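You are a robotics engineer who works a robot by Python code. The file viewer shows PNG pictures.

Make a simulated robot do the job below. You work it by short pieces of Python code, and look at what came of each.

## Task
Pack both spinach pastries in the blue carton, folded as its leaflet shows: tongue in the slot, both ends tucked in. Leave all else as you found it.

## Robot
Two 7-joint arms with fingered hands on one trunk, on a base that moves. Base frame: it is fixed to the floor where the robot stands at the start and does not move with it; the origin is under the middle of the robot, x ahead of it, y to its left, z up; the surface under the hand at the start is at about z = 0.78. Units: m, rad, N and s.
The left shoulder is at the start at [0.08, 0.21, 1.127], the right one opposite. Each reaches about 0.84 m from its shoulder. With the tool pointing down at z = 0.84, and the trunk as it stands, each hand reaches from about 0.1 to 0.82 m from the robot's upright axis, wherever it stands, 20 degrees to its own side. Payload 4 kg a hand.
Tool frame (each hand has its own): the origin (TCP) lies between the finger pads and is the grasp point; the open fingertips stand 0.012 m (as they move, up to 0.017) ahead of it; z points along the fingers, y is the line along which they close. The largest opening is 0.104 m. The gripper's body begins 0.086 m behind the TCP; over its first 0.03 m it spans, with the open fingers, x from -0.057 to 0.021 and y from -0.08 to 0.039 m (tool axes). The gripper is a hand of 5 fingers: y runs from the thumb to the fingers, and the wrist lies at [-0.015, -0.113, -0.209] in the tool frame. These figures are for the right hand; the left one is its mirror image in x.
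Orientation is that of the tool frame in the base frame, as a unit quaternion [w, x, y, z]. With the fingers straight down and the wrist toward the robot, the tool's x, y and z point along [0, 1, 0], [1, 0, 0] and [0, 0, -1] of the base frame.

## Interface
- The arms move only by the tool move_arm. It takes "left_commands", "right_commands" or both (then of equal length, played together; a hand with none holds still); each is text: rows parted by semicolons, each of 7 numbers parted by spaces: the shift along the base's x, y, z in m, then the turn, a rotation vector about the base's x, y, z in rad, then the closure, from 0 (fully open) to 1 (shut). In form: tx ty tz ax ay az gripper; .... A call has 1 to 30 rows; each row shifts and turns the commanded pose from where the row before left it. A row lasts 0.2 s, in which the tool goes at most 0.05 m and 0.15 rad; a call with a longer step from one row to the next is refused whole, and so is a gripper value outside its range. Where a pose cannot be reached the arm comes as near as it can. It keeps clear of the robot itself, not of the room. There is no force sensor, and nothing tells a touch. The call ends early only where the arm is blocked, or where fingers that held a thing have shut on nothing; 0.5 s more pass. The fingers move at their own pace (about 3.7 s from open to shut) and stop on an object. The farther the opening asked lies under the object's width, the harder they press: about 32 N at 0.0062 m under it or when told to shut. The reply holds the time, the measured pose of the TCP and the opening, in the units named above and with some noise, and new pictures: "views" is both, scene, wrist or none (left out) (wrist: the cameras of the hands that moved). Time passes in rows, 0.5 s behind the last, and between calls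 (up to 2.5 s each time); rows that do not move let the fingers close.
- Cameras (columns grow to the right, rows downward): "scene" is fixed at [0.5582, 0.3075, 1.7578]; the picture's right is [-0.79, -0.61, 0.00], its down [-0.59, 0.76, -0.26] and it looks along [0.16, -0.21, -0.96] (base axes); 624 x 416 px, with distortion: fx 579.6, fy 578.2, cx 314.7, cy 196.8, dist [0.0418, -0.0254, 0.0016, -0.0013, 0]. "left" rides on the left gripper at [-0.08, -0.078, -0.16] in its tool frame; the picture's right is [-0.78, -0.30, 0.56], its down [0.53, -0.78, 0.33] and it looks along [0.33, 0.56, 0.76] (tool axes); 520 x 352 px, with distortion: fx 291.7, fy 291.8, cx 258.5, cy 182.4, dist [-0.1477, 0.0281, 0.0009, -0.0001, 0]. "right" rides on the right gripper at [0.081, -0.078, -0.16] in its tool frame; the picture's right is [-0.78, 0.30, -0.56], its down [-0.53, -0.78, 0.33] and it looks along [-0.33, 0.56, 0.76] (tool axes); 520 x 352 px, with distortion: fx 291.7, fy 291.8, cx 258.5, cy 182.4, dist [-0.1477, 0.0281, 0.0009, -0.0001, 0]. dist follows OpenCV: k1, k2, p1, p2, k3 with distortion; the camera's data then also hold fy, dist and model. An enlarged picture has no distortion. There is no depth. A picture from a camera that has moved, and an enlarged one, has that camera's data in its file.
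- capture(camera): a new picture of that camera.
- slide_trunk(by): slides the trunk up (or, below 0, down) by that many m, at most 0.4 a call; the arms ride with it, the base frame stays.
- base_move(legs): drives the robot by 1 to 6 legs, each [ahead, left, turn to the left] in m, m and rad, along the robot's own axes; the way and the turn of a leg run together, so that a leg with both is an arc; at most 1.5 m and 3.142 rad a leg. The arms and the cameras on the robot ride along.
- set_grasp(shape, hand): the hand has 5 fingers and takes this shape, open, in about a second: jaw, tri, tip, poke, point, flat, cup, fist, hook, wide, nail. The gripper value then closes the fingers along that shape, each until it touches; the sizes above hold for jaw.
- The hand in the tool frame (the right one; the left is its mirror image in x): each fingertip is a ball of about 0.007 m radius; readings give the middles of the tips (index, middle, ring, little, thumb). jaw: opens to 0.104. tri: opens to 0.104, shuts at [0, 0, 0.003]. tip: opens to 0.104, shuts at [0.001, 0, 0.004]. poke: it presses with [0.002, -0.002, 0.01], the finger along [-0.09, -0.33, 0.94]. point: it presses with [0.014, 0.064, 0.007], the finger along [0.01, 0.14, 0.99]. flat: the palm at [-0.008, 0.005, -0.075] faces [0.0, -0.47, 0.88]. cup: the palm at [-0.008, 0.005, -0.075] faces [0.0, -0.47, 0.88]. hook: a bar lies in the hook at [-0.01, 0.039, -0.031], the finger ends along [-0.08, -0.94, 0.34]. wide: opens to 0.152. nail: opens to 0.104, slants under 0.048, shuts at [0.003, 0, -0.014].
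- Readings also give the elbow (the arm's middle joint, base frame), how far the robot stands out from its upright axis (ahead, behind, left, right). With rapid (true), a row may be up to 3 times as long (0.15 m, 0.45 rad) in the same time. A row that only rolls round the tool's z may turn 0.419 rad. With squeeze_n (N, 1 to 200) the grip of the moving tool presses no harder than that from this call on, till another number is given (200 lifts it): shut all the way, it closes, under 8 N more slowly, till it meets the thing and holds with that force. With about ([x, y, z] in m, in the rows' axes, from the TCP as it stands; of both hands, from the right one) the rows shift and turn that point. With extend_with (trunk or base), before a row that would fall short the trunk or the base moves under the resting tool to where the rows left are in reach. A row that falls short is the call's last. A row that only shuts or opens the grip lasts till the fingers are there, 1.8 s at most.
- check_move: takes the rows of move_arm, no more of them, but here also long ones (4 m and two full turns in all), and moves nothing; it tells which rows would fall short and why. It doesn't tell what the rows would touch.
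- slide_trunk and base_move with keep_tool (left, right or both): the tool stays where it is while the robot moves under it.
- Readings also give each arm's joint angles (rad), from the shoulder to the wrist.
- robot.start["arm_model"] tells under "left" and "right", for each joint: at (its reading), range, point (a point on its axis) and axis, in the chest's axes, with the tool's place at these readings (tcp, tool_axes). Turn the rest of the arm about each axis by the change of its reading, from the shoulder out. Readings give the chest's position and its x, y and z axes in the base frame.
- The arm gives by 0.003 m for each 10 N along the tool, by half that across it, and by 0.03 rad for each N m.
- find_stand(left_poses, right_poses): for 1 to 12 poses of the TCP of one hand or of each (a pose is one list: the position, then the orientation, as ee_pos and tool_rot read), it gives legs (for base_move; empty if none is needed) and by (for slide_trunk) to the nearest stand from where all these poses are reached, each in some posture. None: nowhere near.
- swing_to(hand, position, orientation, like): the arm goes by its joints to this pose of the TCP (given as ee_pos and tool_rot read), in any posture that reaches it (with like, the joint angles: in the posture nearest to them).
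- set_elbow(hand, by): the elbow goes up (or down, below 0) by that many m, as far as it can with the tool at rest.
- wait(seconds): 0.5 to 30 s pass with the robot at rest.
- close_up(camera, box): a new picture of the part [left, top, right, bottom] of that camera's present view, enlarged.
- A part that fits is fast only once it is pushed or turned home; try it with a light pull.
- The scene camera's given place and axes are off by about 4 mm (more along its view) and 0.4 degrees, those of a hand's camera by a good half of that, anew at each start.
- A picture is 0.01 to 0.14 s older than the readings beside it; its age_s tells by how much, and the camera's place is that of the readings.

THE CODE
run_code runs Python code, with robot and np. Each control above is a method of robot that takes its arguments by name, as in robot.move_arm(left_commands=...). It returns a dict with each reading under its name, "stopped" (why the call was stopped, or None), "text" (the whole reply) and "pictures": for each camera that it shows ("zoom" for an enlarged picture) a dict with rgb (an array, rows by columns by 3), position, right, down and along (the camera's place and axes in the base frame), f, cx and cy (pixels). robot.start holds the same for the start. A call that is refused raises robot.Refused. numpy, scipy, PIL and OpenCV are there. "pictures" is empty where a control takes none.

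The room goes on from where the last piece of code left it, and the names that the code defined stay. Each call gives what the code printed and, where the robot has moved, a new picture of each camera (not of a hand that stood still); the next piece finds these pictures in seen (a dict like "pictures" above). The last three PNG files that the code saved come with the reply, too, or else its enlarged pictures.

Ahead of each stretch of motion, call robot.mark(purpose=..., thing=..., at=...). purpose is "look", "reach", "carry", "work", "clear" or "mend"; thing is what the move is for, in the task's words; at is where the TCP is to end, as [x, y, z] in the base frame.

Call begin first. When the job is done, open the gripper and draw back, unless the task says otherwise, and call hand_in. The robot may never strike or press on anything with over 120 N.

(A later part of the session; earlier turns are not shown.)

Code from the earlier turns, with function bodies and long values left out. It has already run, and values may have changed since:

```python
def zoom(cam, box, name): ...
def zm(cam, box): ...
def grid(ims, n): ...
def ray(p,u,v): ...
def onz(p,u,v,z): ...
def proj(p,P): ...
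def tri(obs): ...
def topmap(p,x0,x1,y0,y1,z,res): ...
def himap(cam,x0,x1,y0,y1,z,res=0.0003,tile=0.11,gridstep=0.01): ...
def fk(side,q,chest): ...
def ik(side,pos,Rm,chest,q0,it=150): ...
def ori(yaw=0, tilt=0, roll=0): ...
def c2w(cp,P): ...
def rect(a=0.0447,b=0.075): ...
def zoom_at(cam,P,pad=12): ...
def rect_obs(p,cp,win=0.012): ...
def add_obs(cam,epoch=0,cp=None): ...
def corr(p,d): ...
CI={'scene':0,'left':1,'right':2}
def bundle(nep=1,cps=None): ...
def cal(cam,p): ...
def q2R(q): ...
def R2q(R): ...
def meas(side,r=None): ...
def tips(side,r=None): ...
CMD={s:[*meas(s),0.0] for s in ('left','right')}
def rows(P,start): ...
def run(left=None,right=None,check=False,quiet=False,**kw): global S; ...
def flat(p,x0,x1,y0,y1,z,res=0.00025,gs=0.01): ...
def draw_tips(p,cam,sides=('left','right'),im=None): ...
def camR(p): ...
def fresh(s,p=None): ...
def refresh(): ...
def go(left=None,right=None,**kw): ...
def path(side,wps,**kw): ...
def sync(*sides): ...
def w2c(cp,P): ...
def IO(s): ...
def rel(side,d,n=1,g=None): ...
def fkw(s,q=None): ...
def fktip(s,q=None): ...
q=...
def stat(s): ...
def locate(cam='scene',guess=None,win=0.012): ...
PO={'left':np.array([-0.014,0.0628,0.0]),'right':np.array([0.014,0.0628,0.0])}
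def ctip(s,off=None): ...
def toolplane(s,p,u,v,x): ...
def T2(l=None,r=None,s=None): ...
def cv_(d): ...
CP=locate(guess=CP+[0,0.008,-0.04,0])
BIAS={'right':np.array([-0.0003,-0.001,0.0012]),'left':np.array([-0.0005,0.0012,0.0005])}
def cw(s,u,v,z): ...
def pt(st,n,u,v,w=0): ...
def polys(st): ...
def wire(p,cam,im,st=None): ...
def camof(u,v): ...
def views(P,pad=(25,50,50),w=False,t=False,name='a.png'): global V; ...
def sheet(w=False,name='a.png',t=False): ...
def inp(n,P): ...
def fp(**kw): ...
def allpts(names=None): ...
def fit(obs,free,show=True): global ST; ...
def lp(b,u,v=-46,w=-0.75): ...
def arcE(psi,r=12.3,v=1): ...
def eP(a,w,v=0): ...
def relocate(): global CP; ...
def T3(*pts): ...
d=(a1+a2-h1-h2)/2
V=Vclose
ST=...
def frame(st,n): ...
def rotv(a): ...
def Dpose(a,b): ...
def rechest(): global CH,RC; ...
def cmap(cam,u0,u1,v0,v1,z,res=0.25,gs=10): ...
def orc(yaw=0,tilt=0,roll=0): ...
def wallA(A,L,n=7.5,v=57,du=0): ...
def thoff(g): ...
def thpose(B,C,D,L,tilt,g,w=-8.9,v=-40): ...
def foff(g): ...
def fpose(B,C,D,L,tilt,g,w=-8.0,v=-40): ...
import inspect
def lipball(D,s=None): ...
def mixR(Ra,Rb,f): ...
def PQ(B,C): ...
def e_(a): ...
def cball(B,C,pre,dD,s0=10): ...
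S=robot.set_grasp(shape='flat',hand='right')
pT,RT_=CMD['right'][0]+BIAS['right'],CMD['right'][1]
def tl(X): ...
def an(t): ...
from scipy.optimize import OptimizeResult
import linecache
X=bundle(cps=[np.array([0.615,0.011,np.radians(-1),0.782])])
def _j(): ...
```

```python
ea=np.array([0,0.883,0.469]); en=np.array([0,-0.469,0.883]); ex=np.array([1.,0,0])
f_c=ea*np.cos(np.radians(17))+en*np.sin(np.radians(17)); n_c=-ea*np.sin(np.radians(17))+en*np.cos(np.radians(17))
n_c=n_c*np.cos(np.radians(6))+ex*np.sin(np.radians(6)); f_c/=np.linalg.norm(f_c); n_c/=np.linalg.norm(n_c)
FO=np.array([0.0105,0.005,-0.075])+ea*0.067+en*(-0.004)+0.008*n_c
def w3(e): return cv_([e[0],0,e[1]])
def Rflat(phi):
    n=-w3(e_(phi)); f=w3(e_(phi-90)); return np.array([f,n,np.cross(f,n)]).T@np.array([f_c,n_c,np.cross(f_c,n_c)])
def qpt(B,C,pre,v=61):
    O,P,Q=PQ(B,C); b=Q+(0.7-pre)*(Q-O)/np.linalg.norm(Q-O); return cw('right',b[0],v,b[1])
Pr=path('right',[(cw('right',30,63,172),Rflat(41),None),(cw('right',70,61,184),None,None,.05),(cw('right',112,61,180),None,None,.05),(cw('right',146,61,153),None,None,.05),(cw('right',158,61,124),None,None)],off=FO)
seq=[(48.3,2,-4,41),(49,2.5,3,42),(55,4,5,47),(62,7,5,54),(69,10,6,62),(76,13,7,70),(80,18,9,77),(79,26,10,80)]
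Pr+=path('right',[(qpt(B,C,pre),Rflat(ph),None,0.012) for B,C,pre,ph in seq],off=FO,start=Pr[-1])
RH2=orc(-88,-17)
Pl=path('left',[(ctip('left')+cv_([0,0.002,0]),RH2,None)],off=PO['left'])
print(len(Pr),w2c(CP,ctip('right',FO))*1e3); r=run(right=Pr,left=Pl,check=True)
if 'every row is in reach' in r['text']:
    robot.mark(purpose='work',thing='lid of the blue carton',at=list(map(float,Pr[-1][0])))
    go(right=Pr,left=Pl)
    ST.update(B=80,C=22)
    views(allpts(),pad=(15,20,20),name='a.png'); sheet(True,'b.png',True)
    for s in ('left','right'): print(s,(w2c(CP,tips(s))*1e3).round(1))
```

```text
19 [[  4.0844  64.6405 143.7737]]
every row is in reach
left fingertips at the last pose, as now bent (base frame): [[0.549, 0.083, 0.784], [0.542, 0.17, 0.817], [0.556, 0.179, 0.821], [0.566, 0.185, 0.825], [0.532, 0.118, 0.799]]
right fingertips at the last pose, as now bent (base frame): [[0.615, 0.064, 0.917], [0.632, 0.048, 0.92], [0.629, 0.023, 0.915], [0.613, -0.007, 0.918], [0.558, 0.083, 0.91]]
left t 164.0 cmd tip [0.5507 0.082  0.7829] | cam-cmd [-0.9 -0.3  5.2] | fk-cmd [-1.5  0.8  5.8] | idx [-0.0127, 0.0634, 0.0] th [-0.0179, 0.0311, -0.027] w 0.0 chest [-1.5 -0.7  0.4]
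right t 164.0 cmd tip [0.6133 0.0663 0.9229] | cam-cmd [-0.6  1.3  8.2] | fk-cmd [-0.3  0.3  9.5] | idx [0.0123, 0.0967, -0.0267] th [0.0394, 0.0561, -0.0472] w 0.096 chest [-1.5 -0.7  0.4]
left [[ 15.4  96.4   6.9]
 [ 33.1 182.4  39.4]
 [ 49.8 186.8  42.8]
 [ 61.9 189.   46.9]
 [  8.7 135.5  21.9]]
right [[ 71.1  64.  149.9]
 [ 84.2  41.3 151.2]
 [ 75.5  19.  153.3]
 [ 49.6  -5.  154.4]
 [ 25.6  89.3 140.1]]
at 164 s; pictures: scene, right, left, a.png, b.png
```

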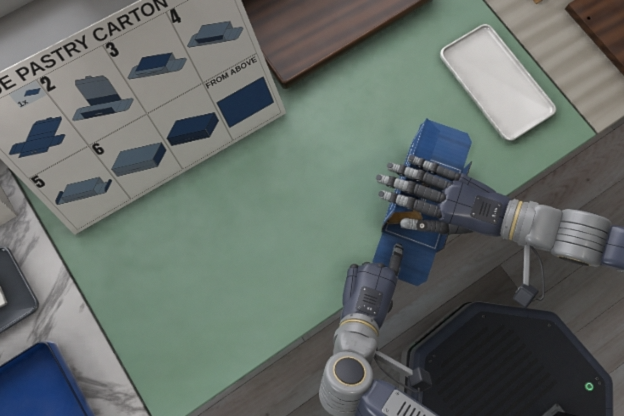

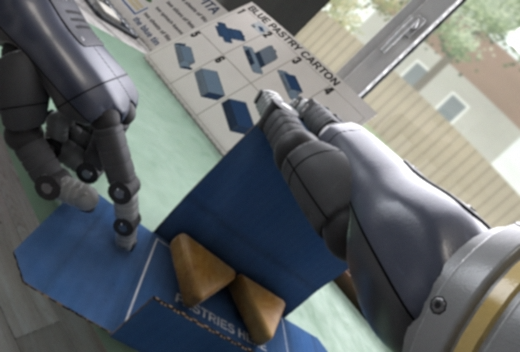

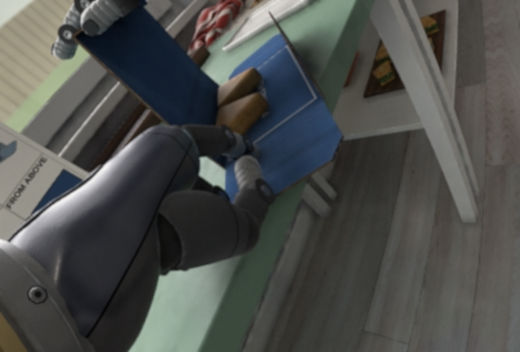

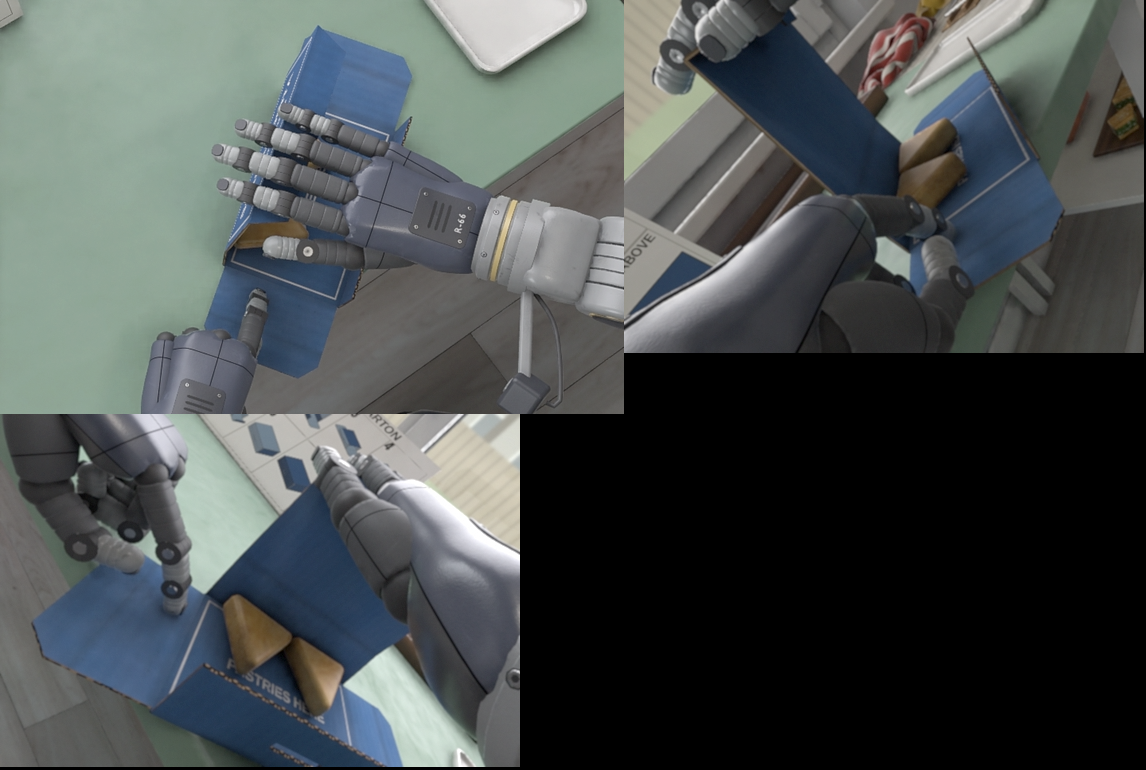

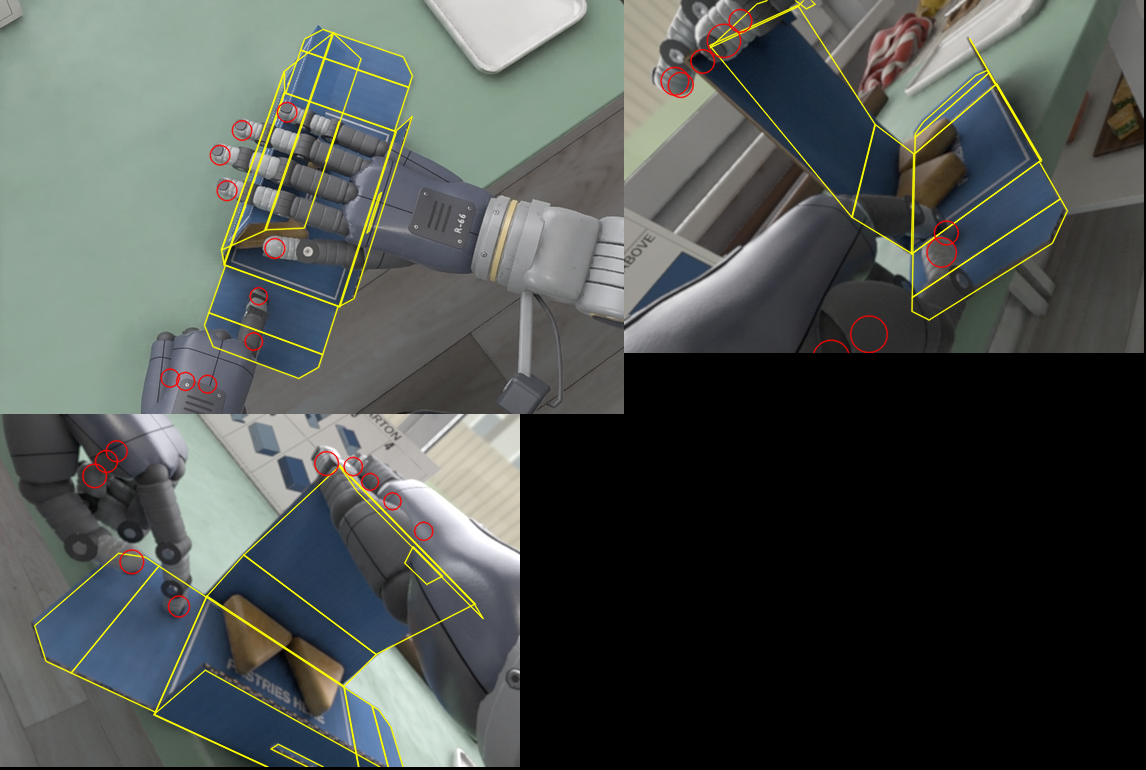

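```python
ST.update(B=82,C=14)
fit([('D',198.3,80,685,60),('TL',-48.5,133,1063,208),('TL',-36.3,147,1050,240),('A',-93.4,-80,968,37),
     ('base',50,80,206,594),('TL',-48.5,133,44,659),('TL',-36.3,147,33,624),('A',-93.4,80,205,664),
     ('D',198.3,-80,318,25),('B',95.9,80,224,250),('base',50,80,224,266),('TL',-36.3,147,300,378),('TL',-48.5,133,319,368),('TR',-36.3,-147,403,57)],['x','y','yaw','B','C'],show=False)
print(PQ(ST['B'],ST['C']), w2c(CP,ctip('right',FO))*1e3)
c0=w2c(CP,ctip('right',FO)+BIAS['right'])[0]*1e3
Pr=path('right',[(cw('right',*(c0+[-8,1,-5])),Rflat(78),None,0.005),(cw('right',*(c0+[-15,2,-13])),Rflat(78),None,0.005)],off=FO)
r=run(right=Pr,check=True)
if 'every row is in reach' in r['text']:
    robot.mark(purpose='work',thing='lid of the blue carton',at=list(map(float,Pr[-1][0])))
    go(right=Pr,squeeze_n=30)
    ST.update(B=80,C=25)
    views(allpts(),pad=(15,20,20),name='a.png'); sheet(True,'b.png',True)
    for s in ('right',): print(s,(w2c(CP,tips(s))*1e3).round(1))
```

```text
x=0.5634(0.00034)  y=-0.01493(0.0003)  yaw=17.6(0.13)  B=81.97(0.96)  C=12.02(1.4) | res mm [0.3 0.7 0.3 0.4 0.2 0.4 0.5 1.2 0.8 0.6 1.  0.6 0.5 0.4] cam [ 2.   0.5  0.3 -0.2  0.5 -1.2  0.   1.8 -0.5 -0.8  1.1  2.8]
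(array([50. , -0.7]), array([56.4158, 44.7494]), array([ 49.3027, 146.902 ])) [[ 33.9337  59.8543 133.2373]]
every row is in reach
right fingertips at the last pose, as now bent (base frame): [[0.6, 0.063, 0.91], [0.618, 0.046, 0.911], [0.616, 0.022, 0.913], [0.6, -0.007, 0.913], [0.548, 0.074, 0.902]]
right t 165.8 cmd tip [0.5983 0.0625 0.9002] | cam-cmd [-0.8 -0.4  4.4] | fk-cmd [-0.3  0.6  8.2] | idx [0.012, 0.0915, -0.02] th [0.0394, 0.0561, -0.0472] w 0.096 chest [-1.3 -1.   0.2]
right [[ 55.8  63.  123.4]
 [ 69.6  41.5 132.5]
 [ 61.   19.2 134.9]
 [ 34.5  -2.7 132.5]
 [ 10.6  89.4 123.9]]
at 166 s; pictures: scene, right, left, a.png, b.png
```

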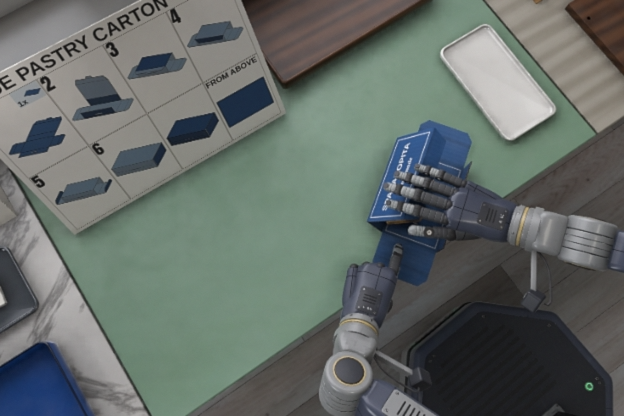

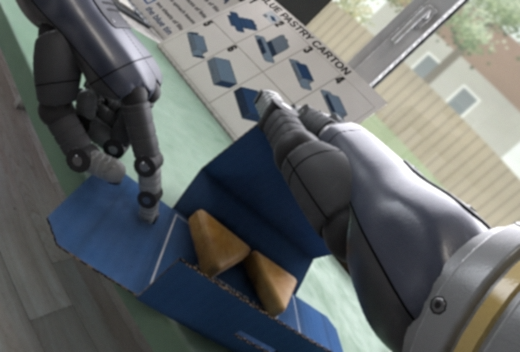

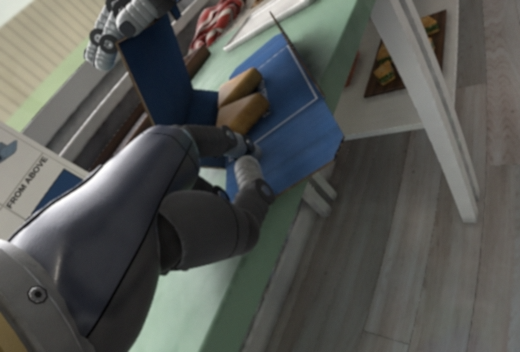

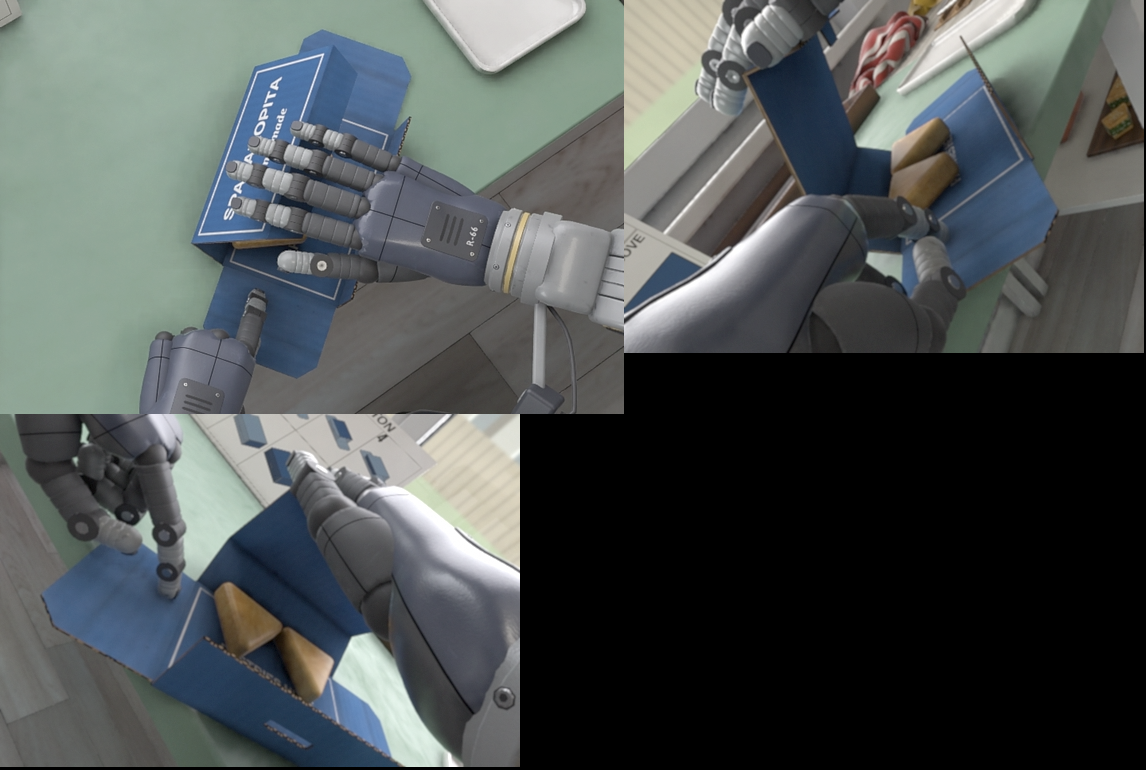

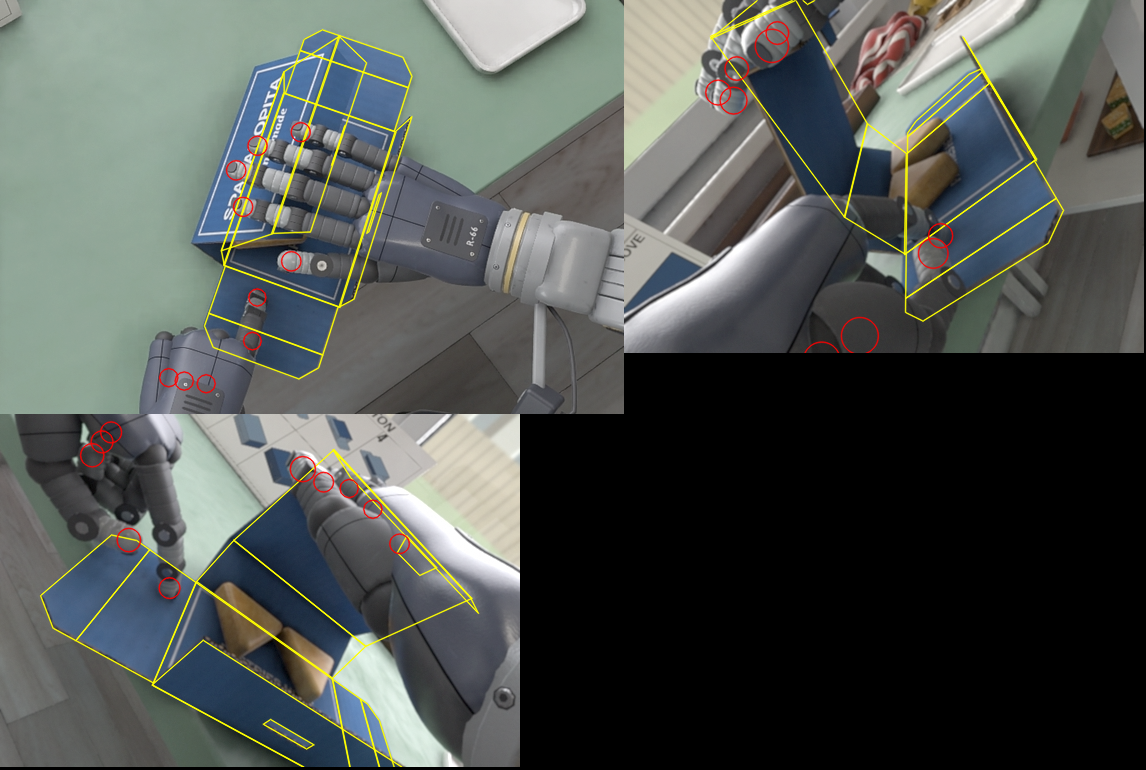

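```python
ST.update(B=50,C=68)
fit([('D',198.3,80,746,76),('B',95.9,-80,856,147),('TL',-48.5,133,1058,209),('TL',-36.3,147,1045,241),('A',-93.4,-80,962,37),
     ('base',50,80,197,580),('B',95.9,80,231,537),('B',95.9,-80,350,637),('TL',-48.5,133,51,627),('TL',-36.3,147,41,594),('A',-93.4,80,203,636),
     ('D',198.3,-80,333,42),('D',224.3,-68.4,356,69),('B',95.9,80,191,244),('B',95.9,-80,255,66),('base',50,80,224,266),('TL',-36.3,147,299,378),('TL',-48.5,133,318,368),('TR',-36.3,-147,402,57)],['x','y','yaw','B','C','D'],show=False)
Qn=PQ(ST['B'],ST['C'])[2]; c0=w2c(CP,ctip('right',FO)+BIAS['right'])[0]*1e3; print(Qn,c0)
wp=[]
for B,C,ph in ((45,85,84),(40,100,90)):
    d=PQ(B,C)[2]-Qn; print(d); wp.append((cw('right',*(c0+[d[0],0,d[1]+1])),Rflat(ph),None,0.007))
Pr=path('right',wp,off=FO)
r=run(right=Pr,check=True)
if 'every row is in reach' in r['text']:
    robot.mark(purpose='work',thing='lid of the blue carton',at=list(map(float,Pr[-1][0])))
    go(right=Pr)
    ST.update(B=40,C=100)
    views(allpts(),pad=(15,20,20),name='a.png'); sheet(True,'b.png',True)
    for s in ('right',): print(s,(w2c(CP,tips(s))*1e3).round(1))
```

```text
x=0.5635(0.00031)  y=-0.01516(0.00029)  yaw=17.62(0.12)  B=48.02(0.67)  C=69.31(0.82)  D=71.49(3.5) | res mm [0.4 0.7 0.7 0.3 0.7 0.7 1.6 1.3 1.2 0.4 1.3 2.5 1.4 1.3 0.4 1.3 0.4 0.8 0.6] cam [ 0.8  0.9 -0.7  1.3  3.6 -4.  -0.2  0.7 -0.3  2.9  0.4 -7.3]
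[ 33.6837 124.3898] [ 19.2493  63.0472 121.0373]
[-17.049  -14.1907]
[-26.9652 -29.7644]
every row is in reach
right fingertips at the last pose, as now bent (base frame): [[0.573, 0.054, 0.879], [0.589, 0.037, 0.892], [0.588, 0.012, 0.892], [0.571, -0.016, 0.887], [0.522, 0.066, 0.872]]
right t 168.0 cmd tip [0.5712 0.0546 0.8842] | cam-cmd [-1.9 -0.3  3.3] | fk-cmd [-2.1 -0.2  5.1] | idx [0.0122, 0.0945, -0.024] th [0.0394, 0.0561, -0.0472] w 0.096 chest [-1.3 -1.   0.5]
right [[ 26.5  64.5 106.4]
 [ 38.8  42.2 113.2]
 [ 29.7  20.  113.9]
 [  4.   -2.7 109.6]
 [-17.   90.5  92.8]]
at 168 s; pictures: scene, right, left, a.png, b.png
```

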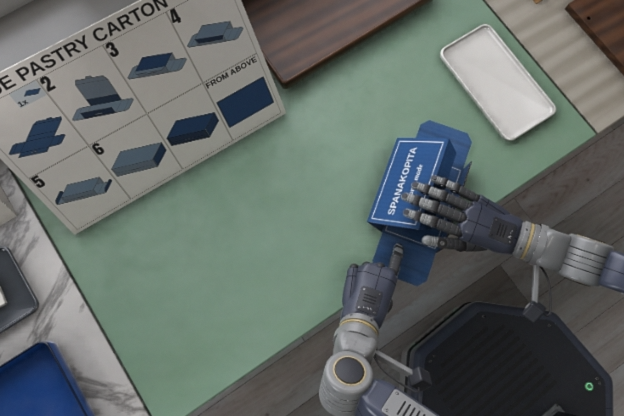

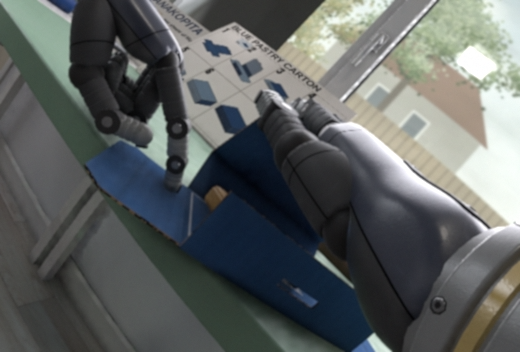

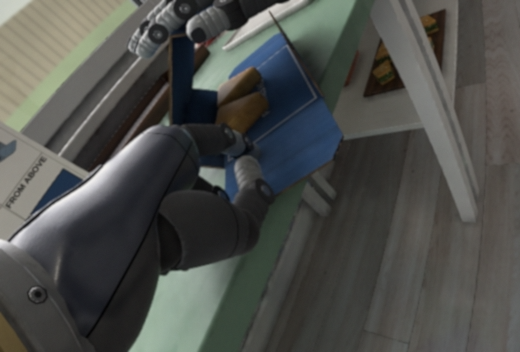

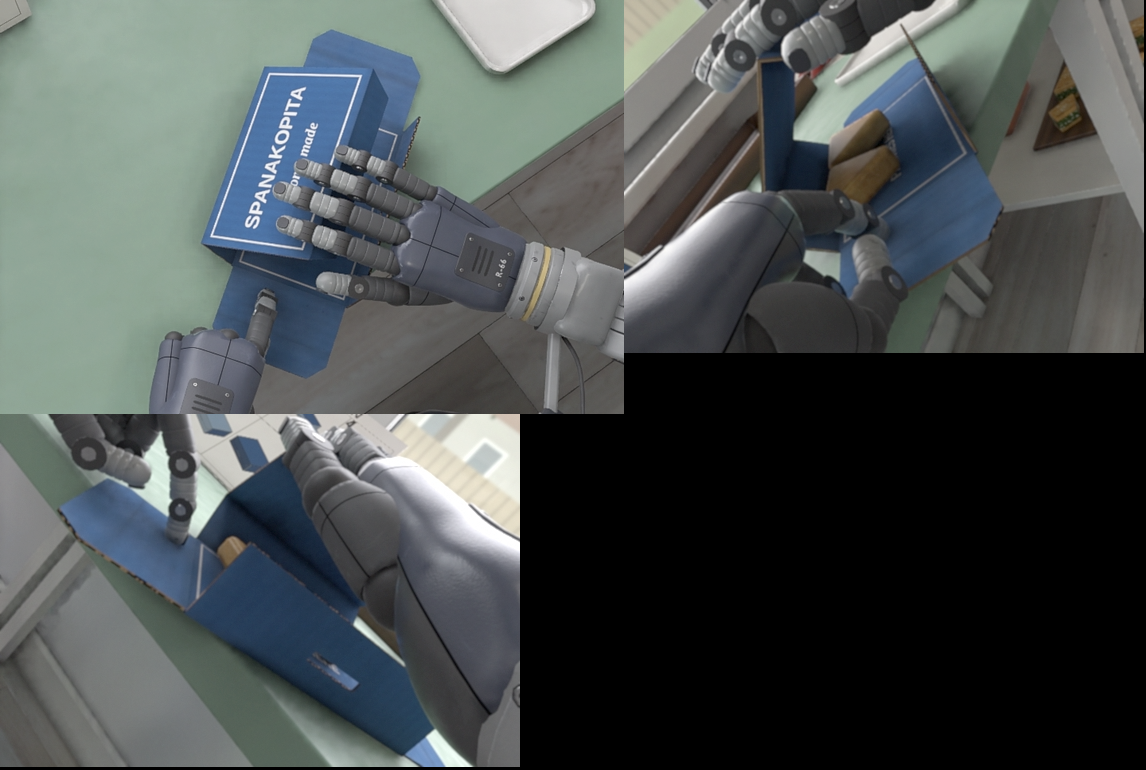

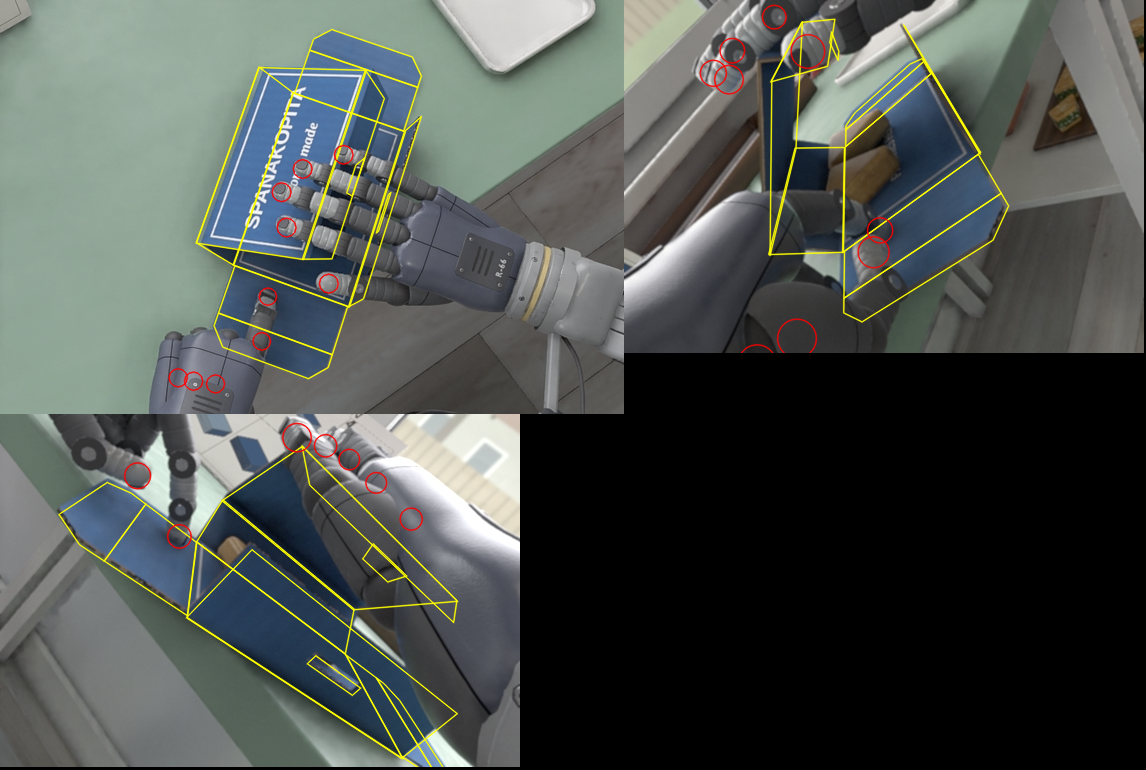

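```python
fit([('D',198.3,80,756,60),('B',95.9,-80,794,140),('TL',-48.5,133,1004,204),('TL',-36.3,147,990,237),('A',-93.4,-80,901,24),
     ('base',50,80,197,536),('B',95.9,80,227,492),('TL',-36.3,147,57,510),('A',-93.4,80,251,543),
     ('D',198.3,-80,372,68),('D',224.3,-68.4,388,98),('B',95.9,80,201,243),('B',95.9,-80,264,66),('base',50,80,233,266),('TL',-36.3,147,308,378),('TL',-48.5,133,327,368),('TR',-36.3,-147,412,57)],['x','y','yaw','B','C'],show=False)
Qn=PQ(ST['B'],ST['C'])[2]; c0=w2c(CP,ctip('right',FO)+BIAS['right'])[0]*1e3; print(Qn,c0)
d=PQ(40,102)[2]-Qn; print(d)
RT3=orc(0,12)
Pr=path('right',[(cw('right',*(c0+[d[0],0,d[1]])),None,None,0.005),(None,),(cw('right',5,63,108),Rflat(82),None),(cw('right',24,63,128),Rflat(74),None),(cw('right',50,63,148),Rflat(66),None),(cw('right',80,65,172),Rflat(58),None)],off=FO)
Pr+=path('right',[(cw('right',118,63,166),RT3,None)],start=Pr[-1])
r=run(right=Pr,check=True)
if 'every row is in reach' in r['text']:
    robot.mark(purpose='work',thing='lid of the blue carton',at=list(map(float,Pr[-1][0])))
    go(right=Pr)
    S=robot.set_grasp(shape='tri',hand='right'); refresh()
    ST.update(B=48,C=50,D=80)
    views(allpts(),pad=(15,20,20),name='a.png'); sheet(True,'b.png',True)
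    for s in ('right',): print(s,(w2c(CP,tips(s))*1e3).round(1))
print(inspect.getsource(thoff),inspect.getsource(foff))
```

```text
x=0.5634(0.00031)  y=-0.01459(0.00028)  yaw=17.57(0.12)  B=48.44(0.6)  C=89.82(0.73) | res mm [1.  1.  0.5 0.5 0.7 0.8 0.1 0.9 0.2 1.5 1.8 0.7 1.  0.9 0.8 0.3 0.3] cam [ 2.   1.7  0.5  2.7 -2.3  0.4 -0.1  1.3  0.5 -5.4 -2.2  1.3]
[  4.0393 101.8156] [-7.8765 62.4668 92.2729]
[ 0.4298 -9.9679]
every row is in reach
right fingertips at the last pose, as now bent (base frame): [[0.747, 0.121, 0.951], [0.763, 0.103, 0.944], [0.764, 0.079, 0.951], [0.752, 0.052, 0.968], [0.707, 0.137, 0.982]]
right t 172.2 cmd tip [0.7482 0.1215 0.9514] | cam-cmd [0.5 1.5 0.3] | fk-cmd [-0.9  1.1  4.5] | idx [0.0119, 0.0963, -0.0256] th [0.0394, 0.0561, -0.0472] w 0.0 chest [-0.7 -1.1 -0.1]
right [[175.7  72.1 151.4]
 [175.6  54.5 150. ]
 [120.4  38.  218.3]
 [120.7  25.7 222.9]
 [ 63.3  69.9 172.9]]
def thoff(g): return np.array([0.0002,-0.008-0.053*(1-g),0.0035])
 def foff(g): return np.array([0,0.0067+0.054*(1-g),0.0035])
at 173 s; pictures: scene, right, a.png, b.png
```

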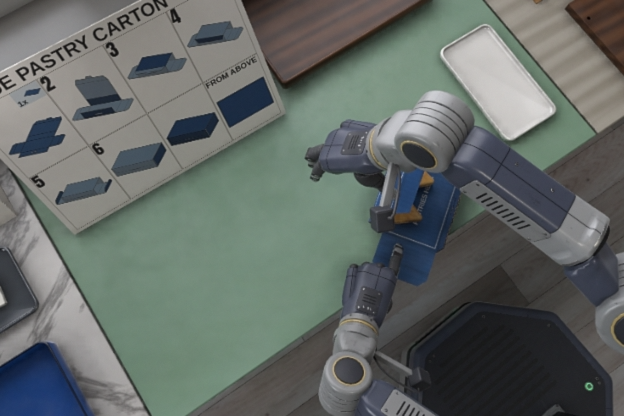

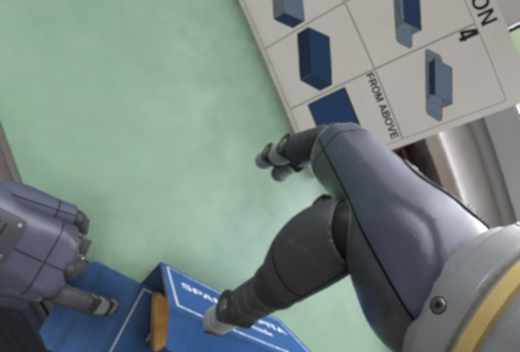

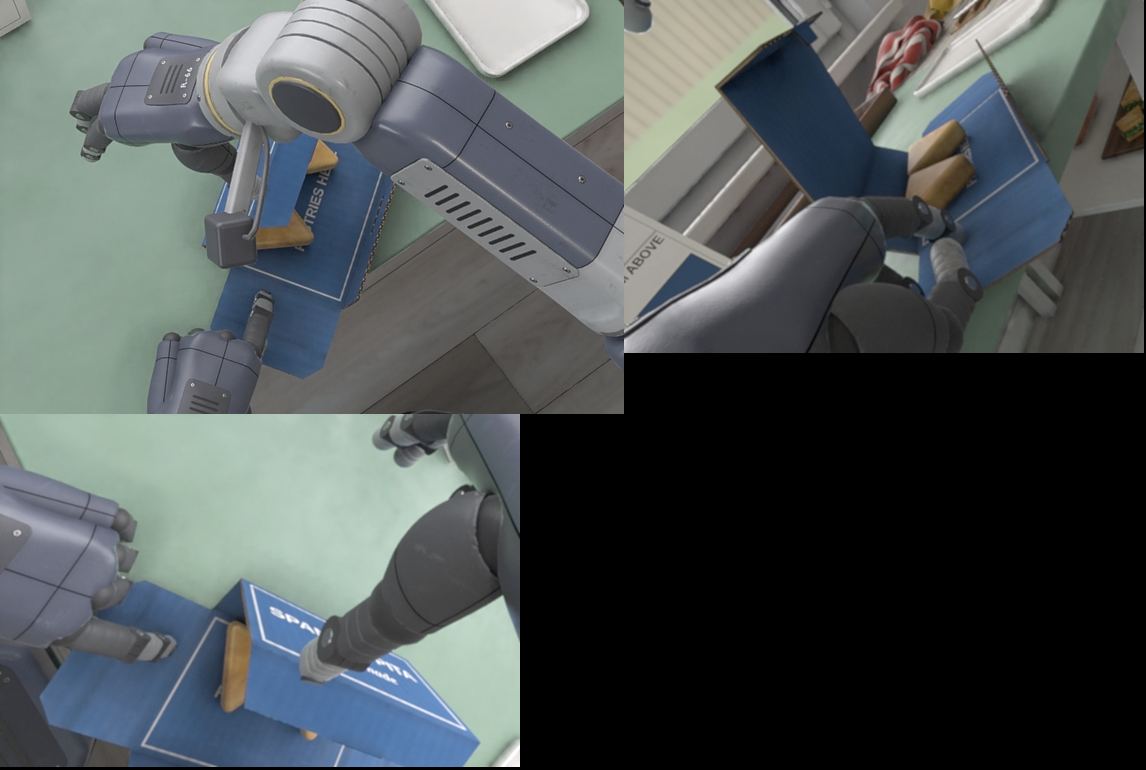

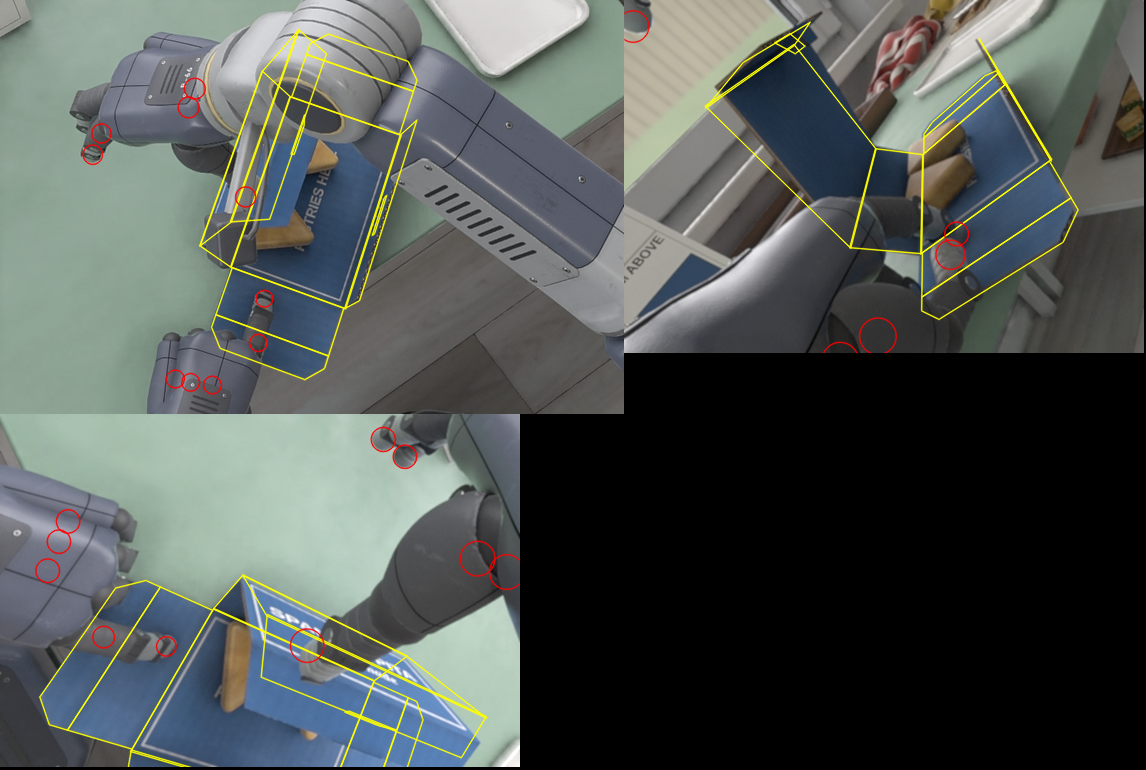

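```python
ST.update(C=57)
fit([('D',198.3,80,715,87),('B',95.9,-80,873,146),('D',224.3,-68.4,823,12),('TL',-48.5,133,1074,209),('TL',-36.3,147,1060,241),('A',-93.4,-80,977,39),
     ('base',50,80,212,609),('B',95.9,80,242,578),('D',198.3,80,250,644),('D',224.3,68.4,243,708),('D',198.3,-80,480,742),('TL',-36.3,147,40,695),('TL',-48.5,133,49,723),
     ('B',95.9,80,202,244),('base',50,80,229,267),('TL',-36.3,147,303,379),('TL',-48.5,133,322,369),('D',224.3,68.4,286,225)],['x','y','yaw','B','C','D'],show=False)
views(np.vstack([allpts(['E']),pt(ST,'D',198.3,30),pt(ST,'D',198.3,-30)]),pad=(15,25,20),name='a.png'); sheet(True,'b.png')
```

```text
x=0.5641(0.00052)  y=-0.01426(0.00033)  yaw=17.41(0.2)  B=52.36(0.65)  C=52.35(0.8)  D=79.88(1.5) | res mm [0.7 0.5 0.4 0.3 0.6 0.4 1.4 0.6 0.7 0.6 0.7 0.7 0.5 1.  0.7 0.1 0.9 0.8] cam [ 0.9  1.3  1.7  5.6  0.5  1.7  1.  -1.1  1.  -1.1 -2.7 -0.5]
at 173 s; pictures: a.png, b.png
```

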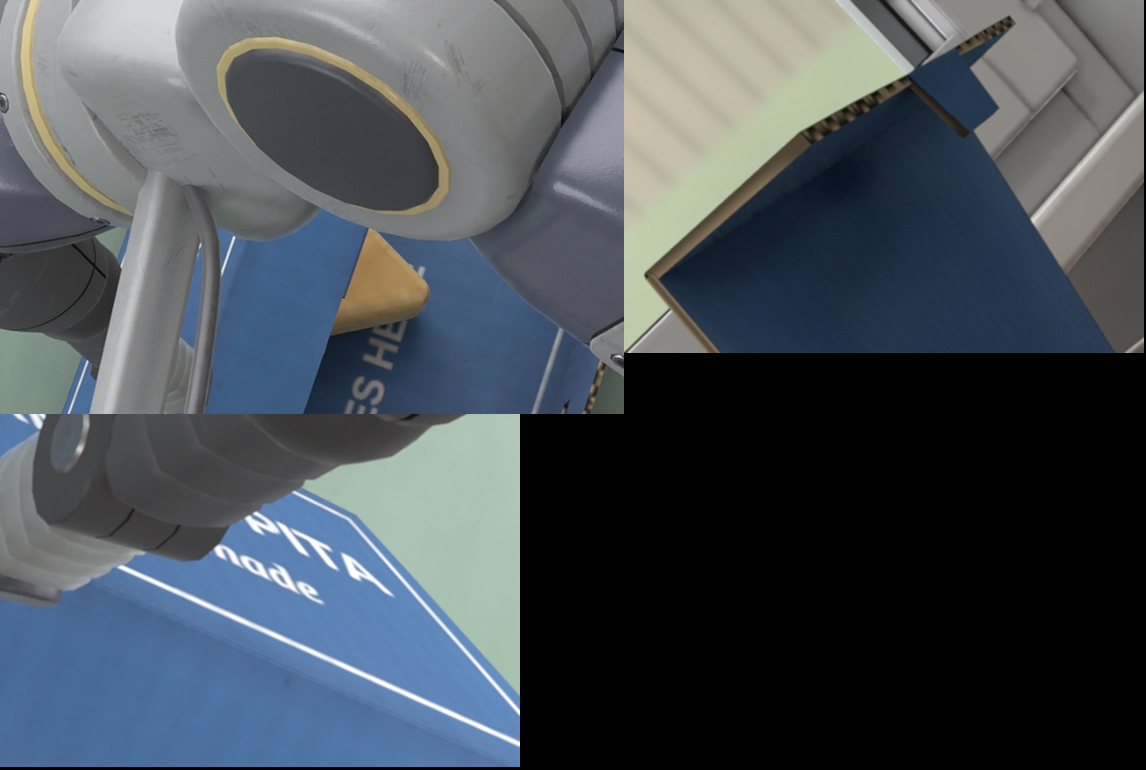

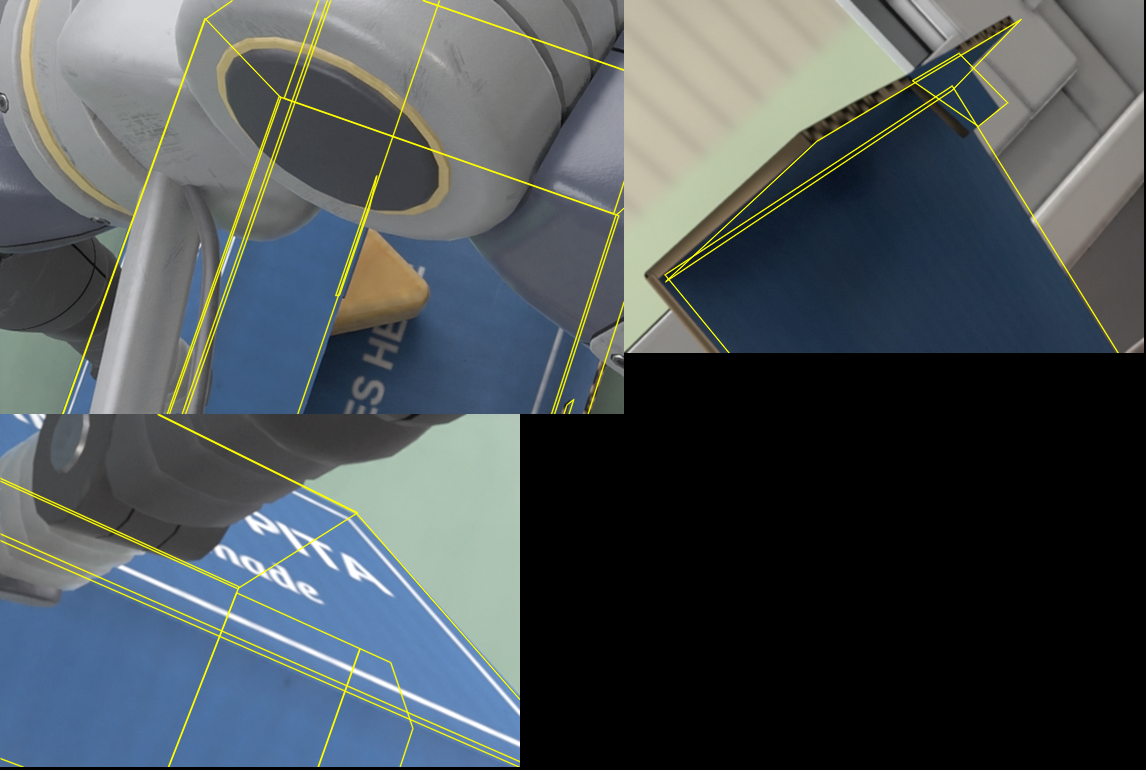

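```python
ST['E']=85; G3=0.28
def thumbon(B,C,x,gap=0):
    O,P,Q=PQ(B,C); b=P+x*e_(B+C)+(8+gap)*e_(B+C-90); return cw('right',b[0],63,b[1])
Pr=path('right',[(cw('right',80,63,150),orc(0,16),G3,0.015),(thumbon(52,52,84,7),orc(0,20),None,0.015)]+[(thumbon(B,C,x),orc(0,t),None,0.015) for B,C,x,t in ((57,56,83,22),(63,61,82,25),(70,66,81,28),(76,70,79,30))],off=thoff(G3))
print(w2c(CP,Pr[-1][0]+Pr[-1][1]@foff(G3))*1e3)
Pr+=path('right',[(cw('right',u,63,z),orc(0,t),None,0.006) for u,z,t in ((67,39,31),(56,37,29),(47.5,36,27))],off=foff(G3),start=Pr[-1])
print(len(Pr)); r=run(right=Pr,check=True)
if 'every row is in reach' in r['text']:
    robot.mark(purpose='work',thing='lid of the blue carton',at=list(map(float,Pr[-1][0])))
    go(right=Pr)
    ST.update(B=102,C=59)
    views(allpts(),pad=(15,20,20),name='a.png'); sheet(True,'b.png',True)
    for s in ('right',): print(s,(w2c(CP,tips(s))*1e3).round(1))
```

```text
[[79.2338 61.8458 47.9751]]
20
every row is in reach
right fingertips at the last pose, as now bent (base frame): [[0.6, 0.071, 0.812], [0.605, 0.054, 0.811], [0.579, 0.029, 0.894], [0.584, 0.019, 0.9], [0.502, 0.031, 0.867]]
right t 178.0 cmd tip [0.5826 0.0664 0.8184] | cam-cmd [ 1.4 -0.4  0.9] | fk-cmd [-0.1  0.1  3.9] | idx [0.0094, 0.0398, 0.0042] th [-0.0005, -0.0362, 0.0025] w 0.0632 chest [-1.2 -1.2 -0.4]
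right [[ 42.9  70.6  38.1]
 [ 43.5  52.4  38.1]
 [ 29.4  36.7 116.5]
 [ 31.8  25.8 121.9]
 [-24.   60.8  74.2]]
at 179 s; pictures: scene, right, a.png, b.png
```

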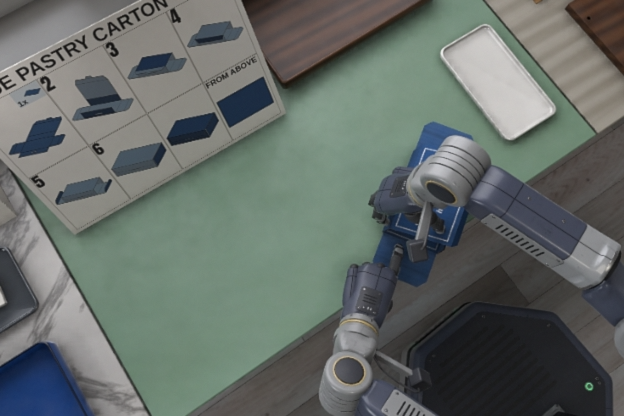

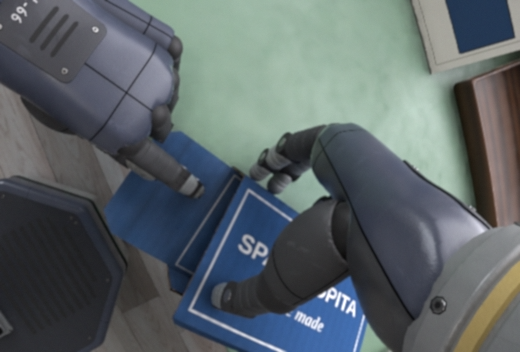

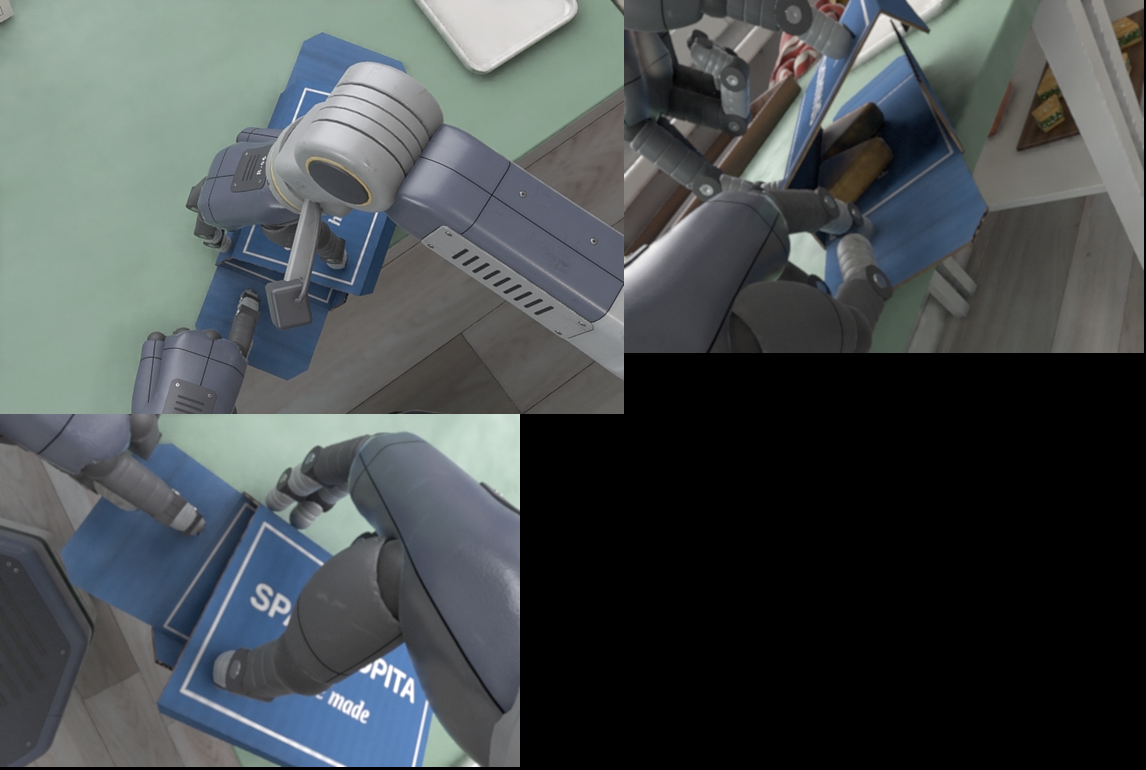

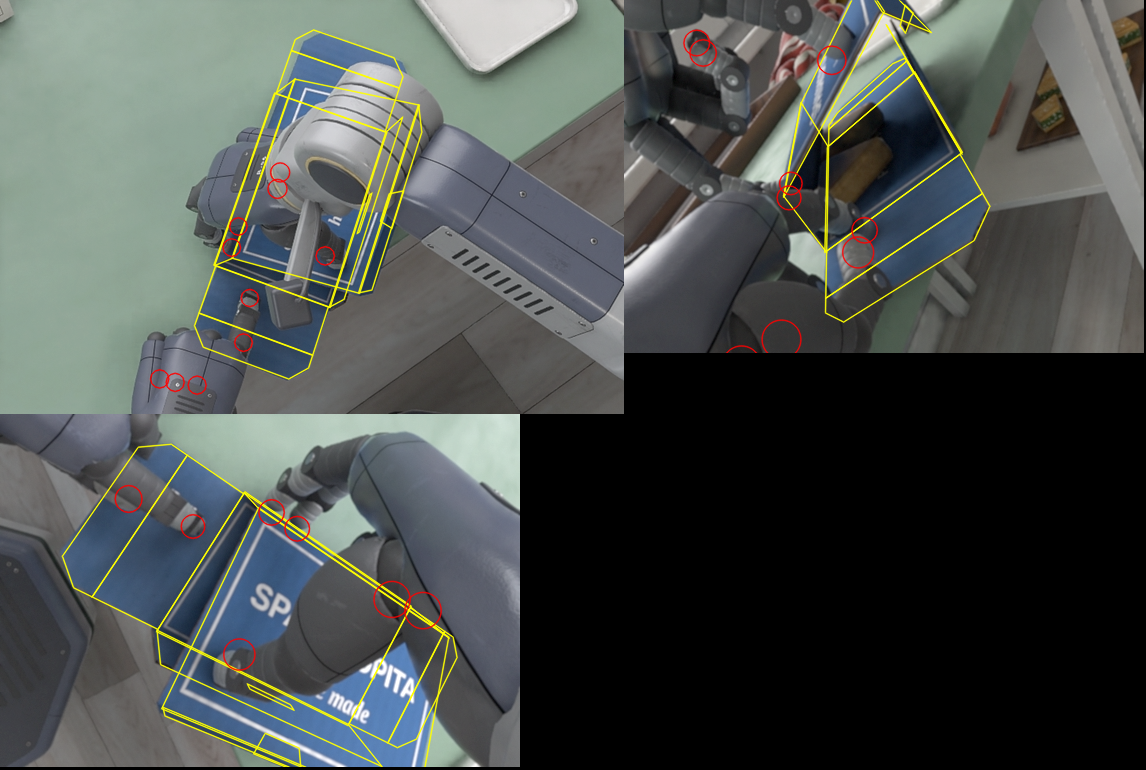

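```python
fit([('D',198.3,80,880,11),('D',224.3,68.4,927,31),('TL',-48.5,133,987,206),('TL',-36.3,147,972,239),('A',-93.4,-80,891,20),('A',-93.4,80,906,55),
     ('base',50,80,244,491),('B',95.9,80,-1.4,260,505),('D',198.3,80,-1.4,160,700),('TL',-36.3,147,61,555),('TL',-48.5,133,73,587),('A',-93.4,80,157,662),
     ('B',95.9,80,-1.4,228,257),('base',50,80,216,265),('TL',-36.3,147,287,380),('TL',-48.5,133,307,370),('D',224.3,68.4,375,293),('D',198.3,80,-1.4,359,296),('TR',36.3,-147,322,32),('TR',48.5,-133,303,41)],['x','y','yaw','B','C','D','A'],show=False)
def rep():
    for nm,a in (('tongue tip',('E',235.3,0,-0.7)),('tongue root',('E',224.3,0,-0.7)),('Q',('C',198.3,0,-0.7)),('P',('C',95.9,0,-0.7)),('A top out',('A',-93.4,0,-1.4)),('slot lo',('A',-65.2,0,-1.4)),('slot hi',('A',-71.3,0,-1.4))): print(nm,(w2c(CP,pt(ST,*a))[0]*1e3).round(1)[[0,2]],end='; ')
    print()
rep()
r=robot.capture(camera='right'); print([k for k in r.keys()]); print(r['text'][:600])
```

```text
x=0.5603(0.00028)  y=-0.01489(0.00026)  yaw=16.11(0.11)  B=98.23(0.51)  C=65.95(0.7)  D=74.29(1.3)  A=85.03(0.73) | res mm [0.9 2.3 2.  1.9 3.9 9.2 1.3 1.4 0.6 0.7 0.8 1.2 1.6 0.2 1.1 1.2 2.6 0.5 0.7 0.4] cam [ 6.7  3.7  8.4 17.5 -7.7 -0.6 -0.1  0.2 -2.5 -4.3  0.7  6.7]
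tongue tip [-59.8  43.9]; tongue root [-68.7  50.5]; Q [-55.1  72.6]; P [43.4 44.7]; A top out [-54.5  42.5]; slot lo [-52.   14.4]; slot hi [-52.5  20.5]; 
['stopped', 'text', 'taken', 'pictures']
taken
at 179 s; pictures: none, as the robot has not moved
```

```python
fit([('D',198.3,80,880,11),('D',224.3,68.4,927,31),('TL',-48.5,133,987,206),('TL',-36.3,147,972,239),
     ('base',50,80,244,491),('B',95.9,80,-1.4,260,505),('D',198.3,80,-1.4,160,700),('TL',-36.3,147,61,555),('TL',-48.5,133,73,587),('A',-93.4,80,157,662),
     ('B',95.9,80,-1.4,228,257),('base',50,80,216,265),('TL',-36.3,147,287,380),('TL',-48.5,133,307,370),('D',224.3,68.4,375,293),('D',198.3,80,-1.4,359,296),('TR',36.3,-147,322,32),('TR',48.5,-133,303,41)],['x','y','yaw','B','C','D','A'],show=False)
rep()
views(allpts(['A','D','E']),pad=(15,15,20),name='a.png'); sheet(True,'b.png')
```

```text
x=0.5603(0.00028)  y=-0.01479(0.00026)  yaw=16.02(0.12)  B=98.77(0.52)  C=63.96(0.84)  D=74.47(1.4)  A=86.3(1) | res mm [1.1 1.8 0.3 1.2 1.3 0.9 0.6 0.6 0.8 0.4 1.7 0.3 0.8 0.9 1.9 0.3 0.6 0.3] cam [-1.9 -0.4 -2.3  4.   0.2  2.4  0.3 -0.3 -0.4 -1.3  0.3  3.5]
tongue tip [-60.2  46.5]; tongue root [-68.9  53.2]; Q [-54.8  75.1]; P [43.  44.7]; A top out [-53.5  42.6]; slot lo [-51.7  14.4]; slot hi [-52.1  20.5];
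at 179 s; pictures: a.png, b.png
```

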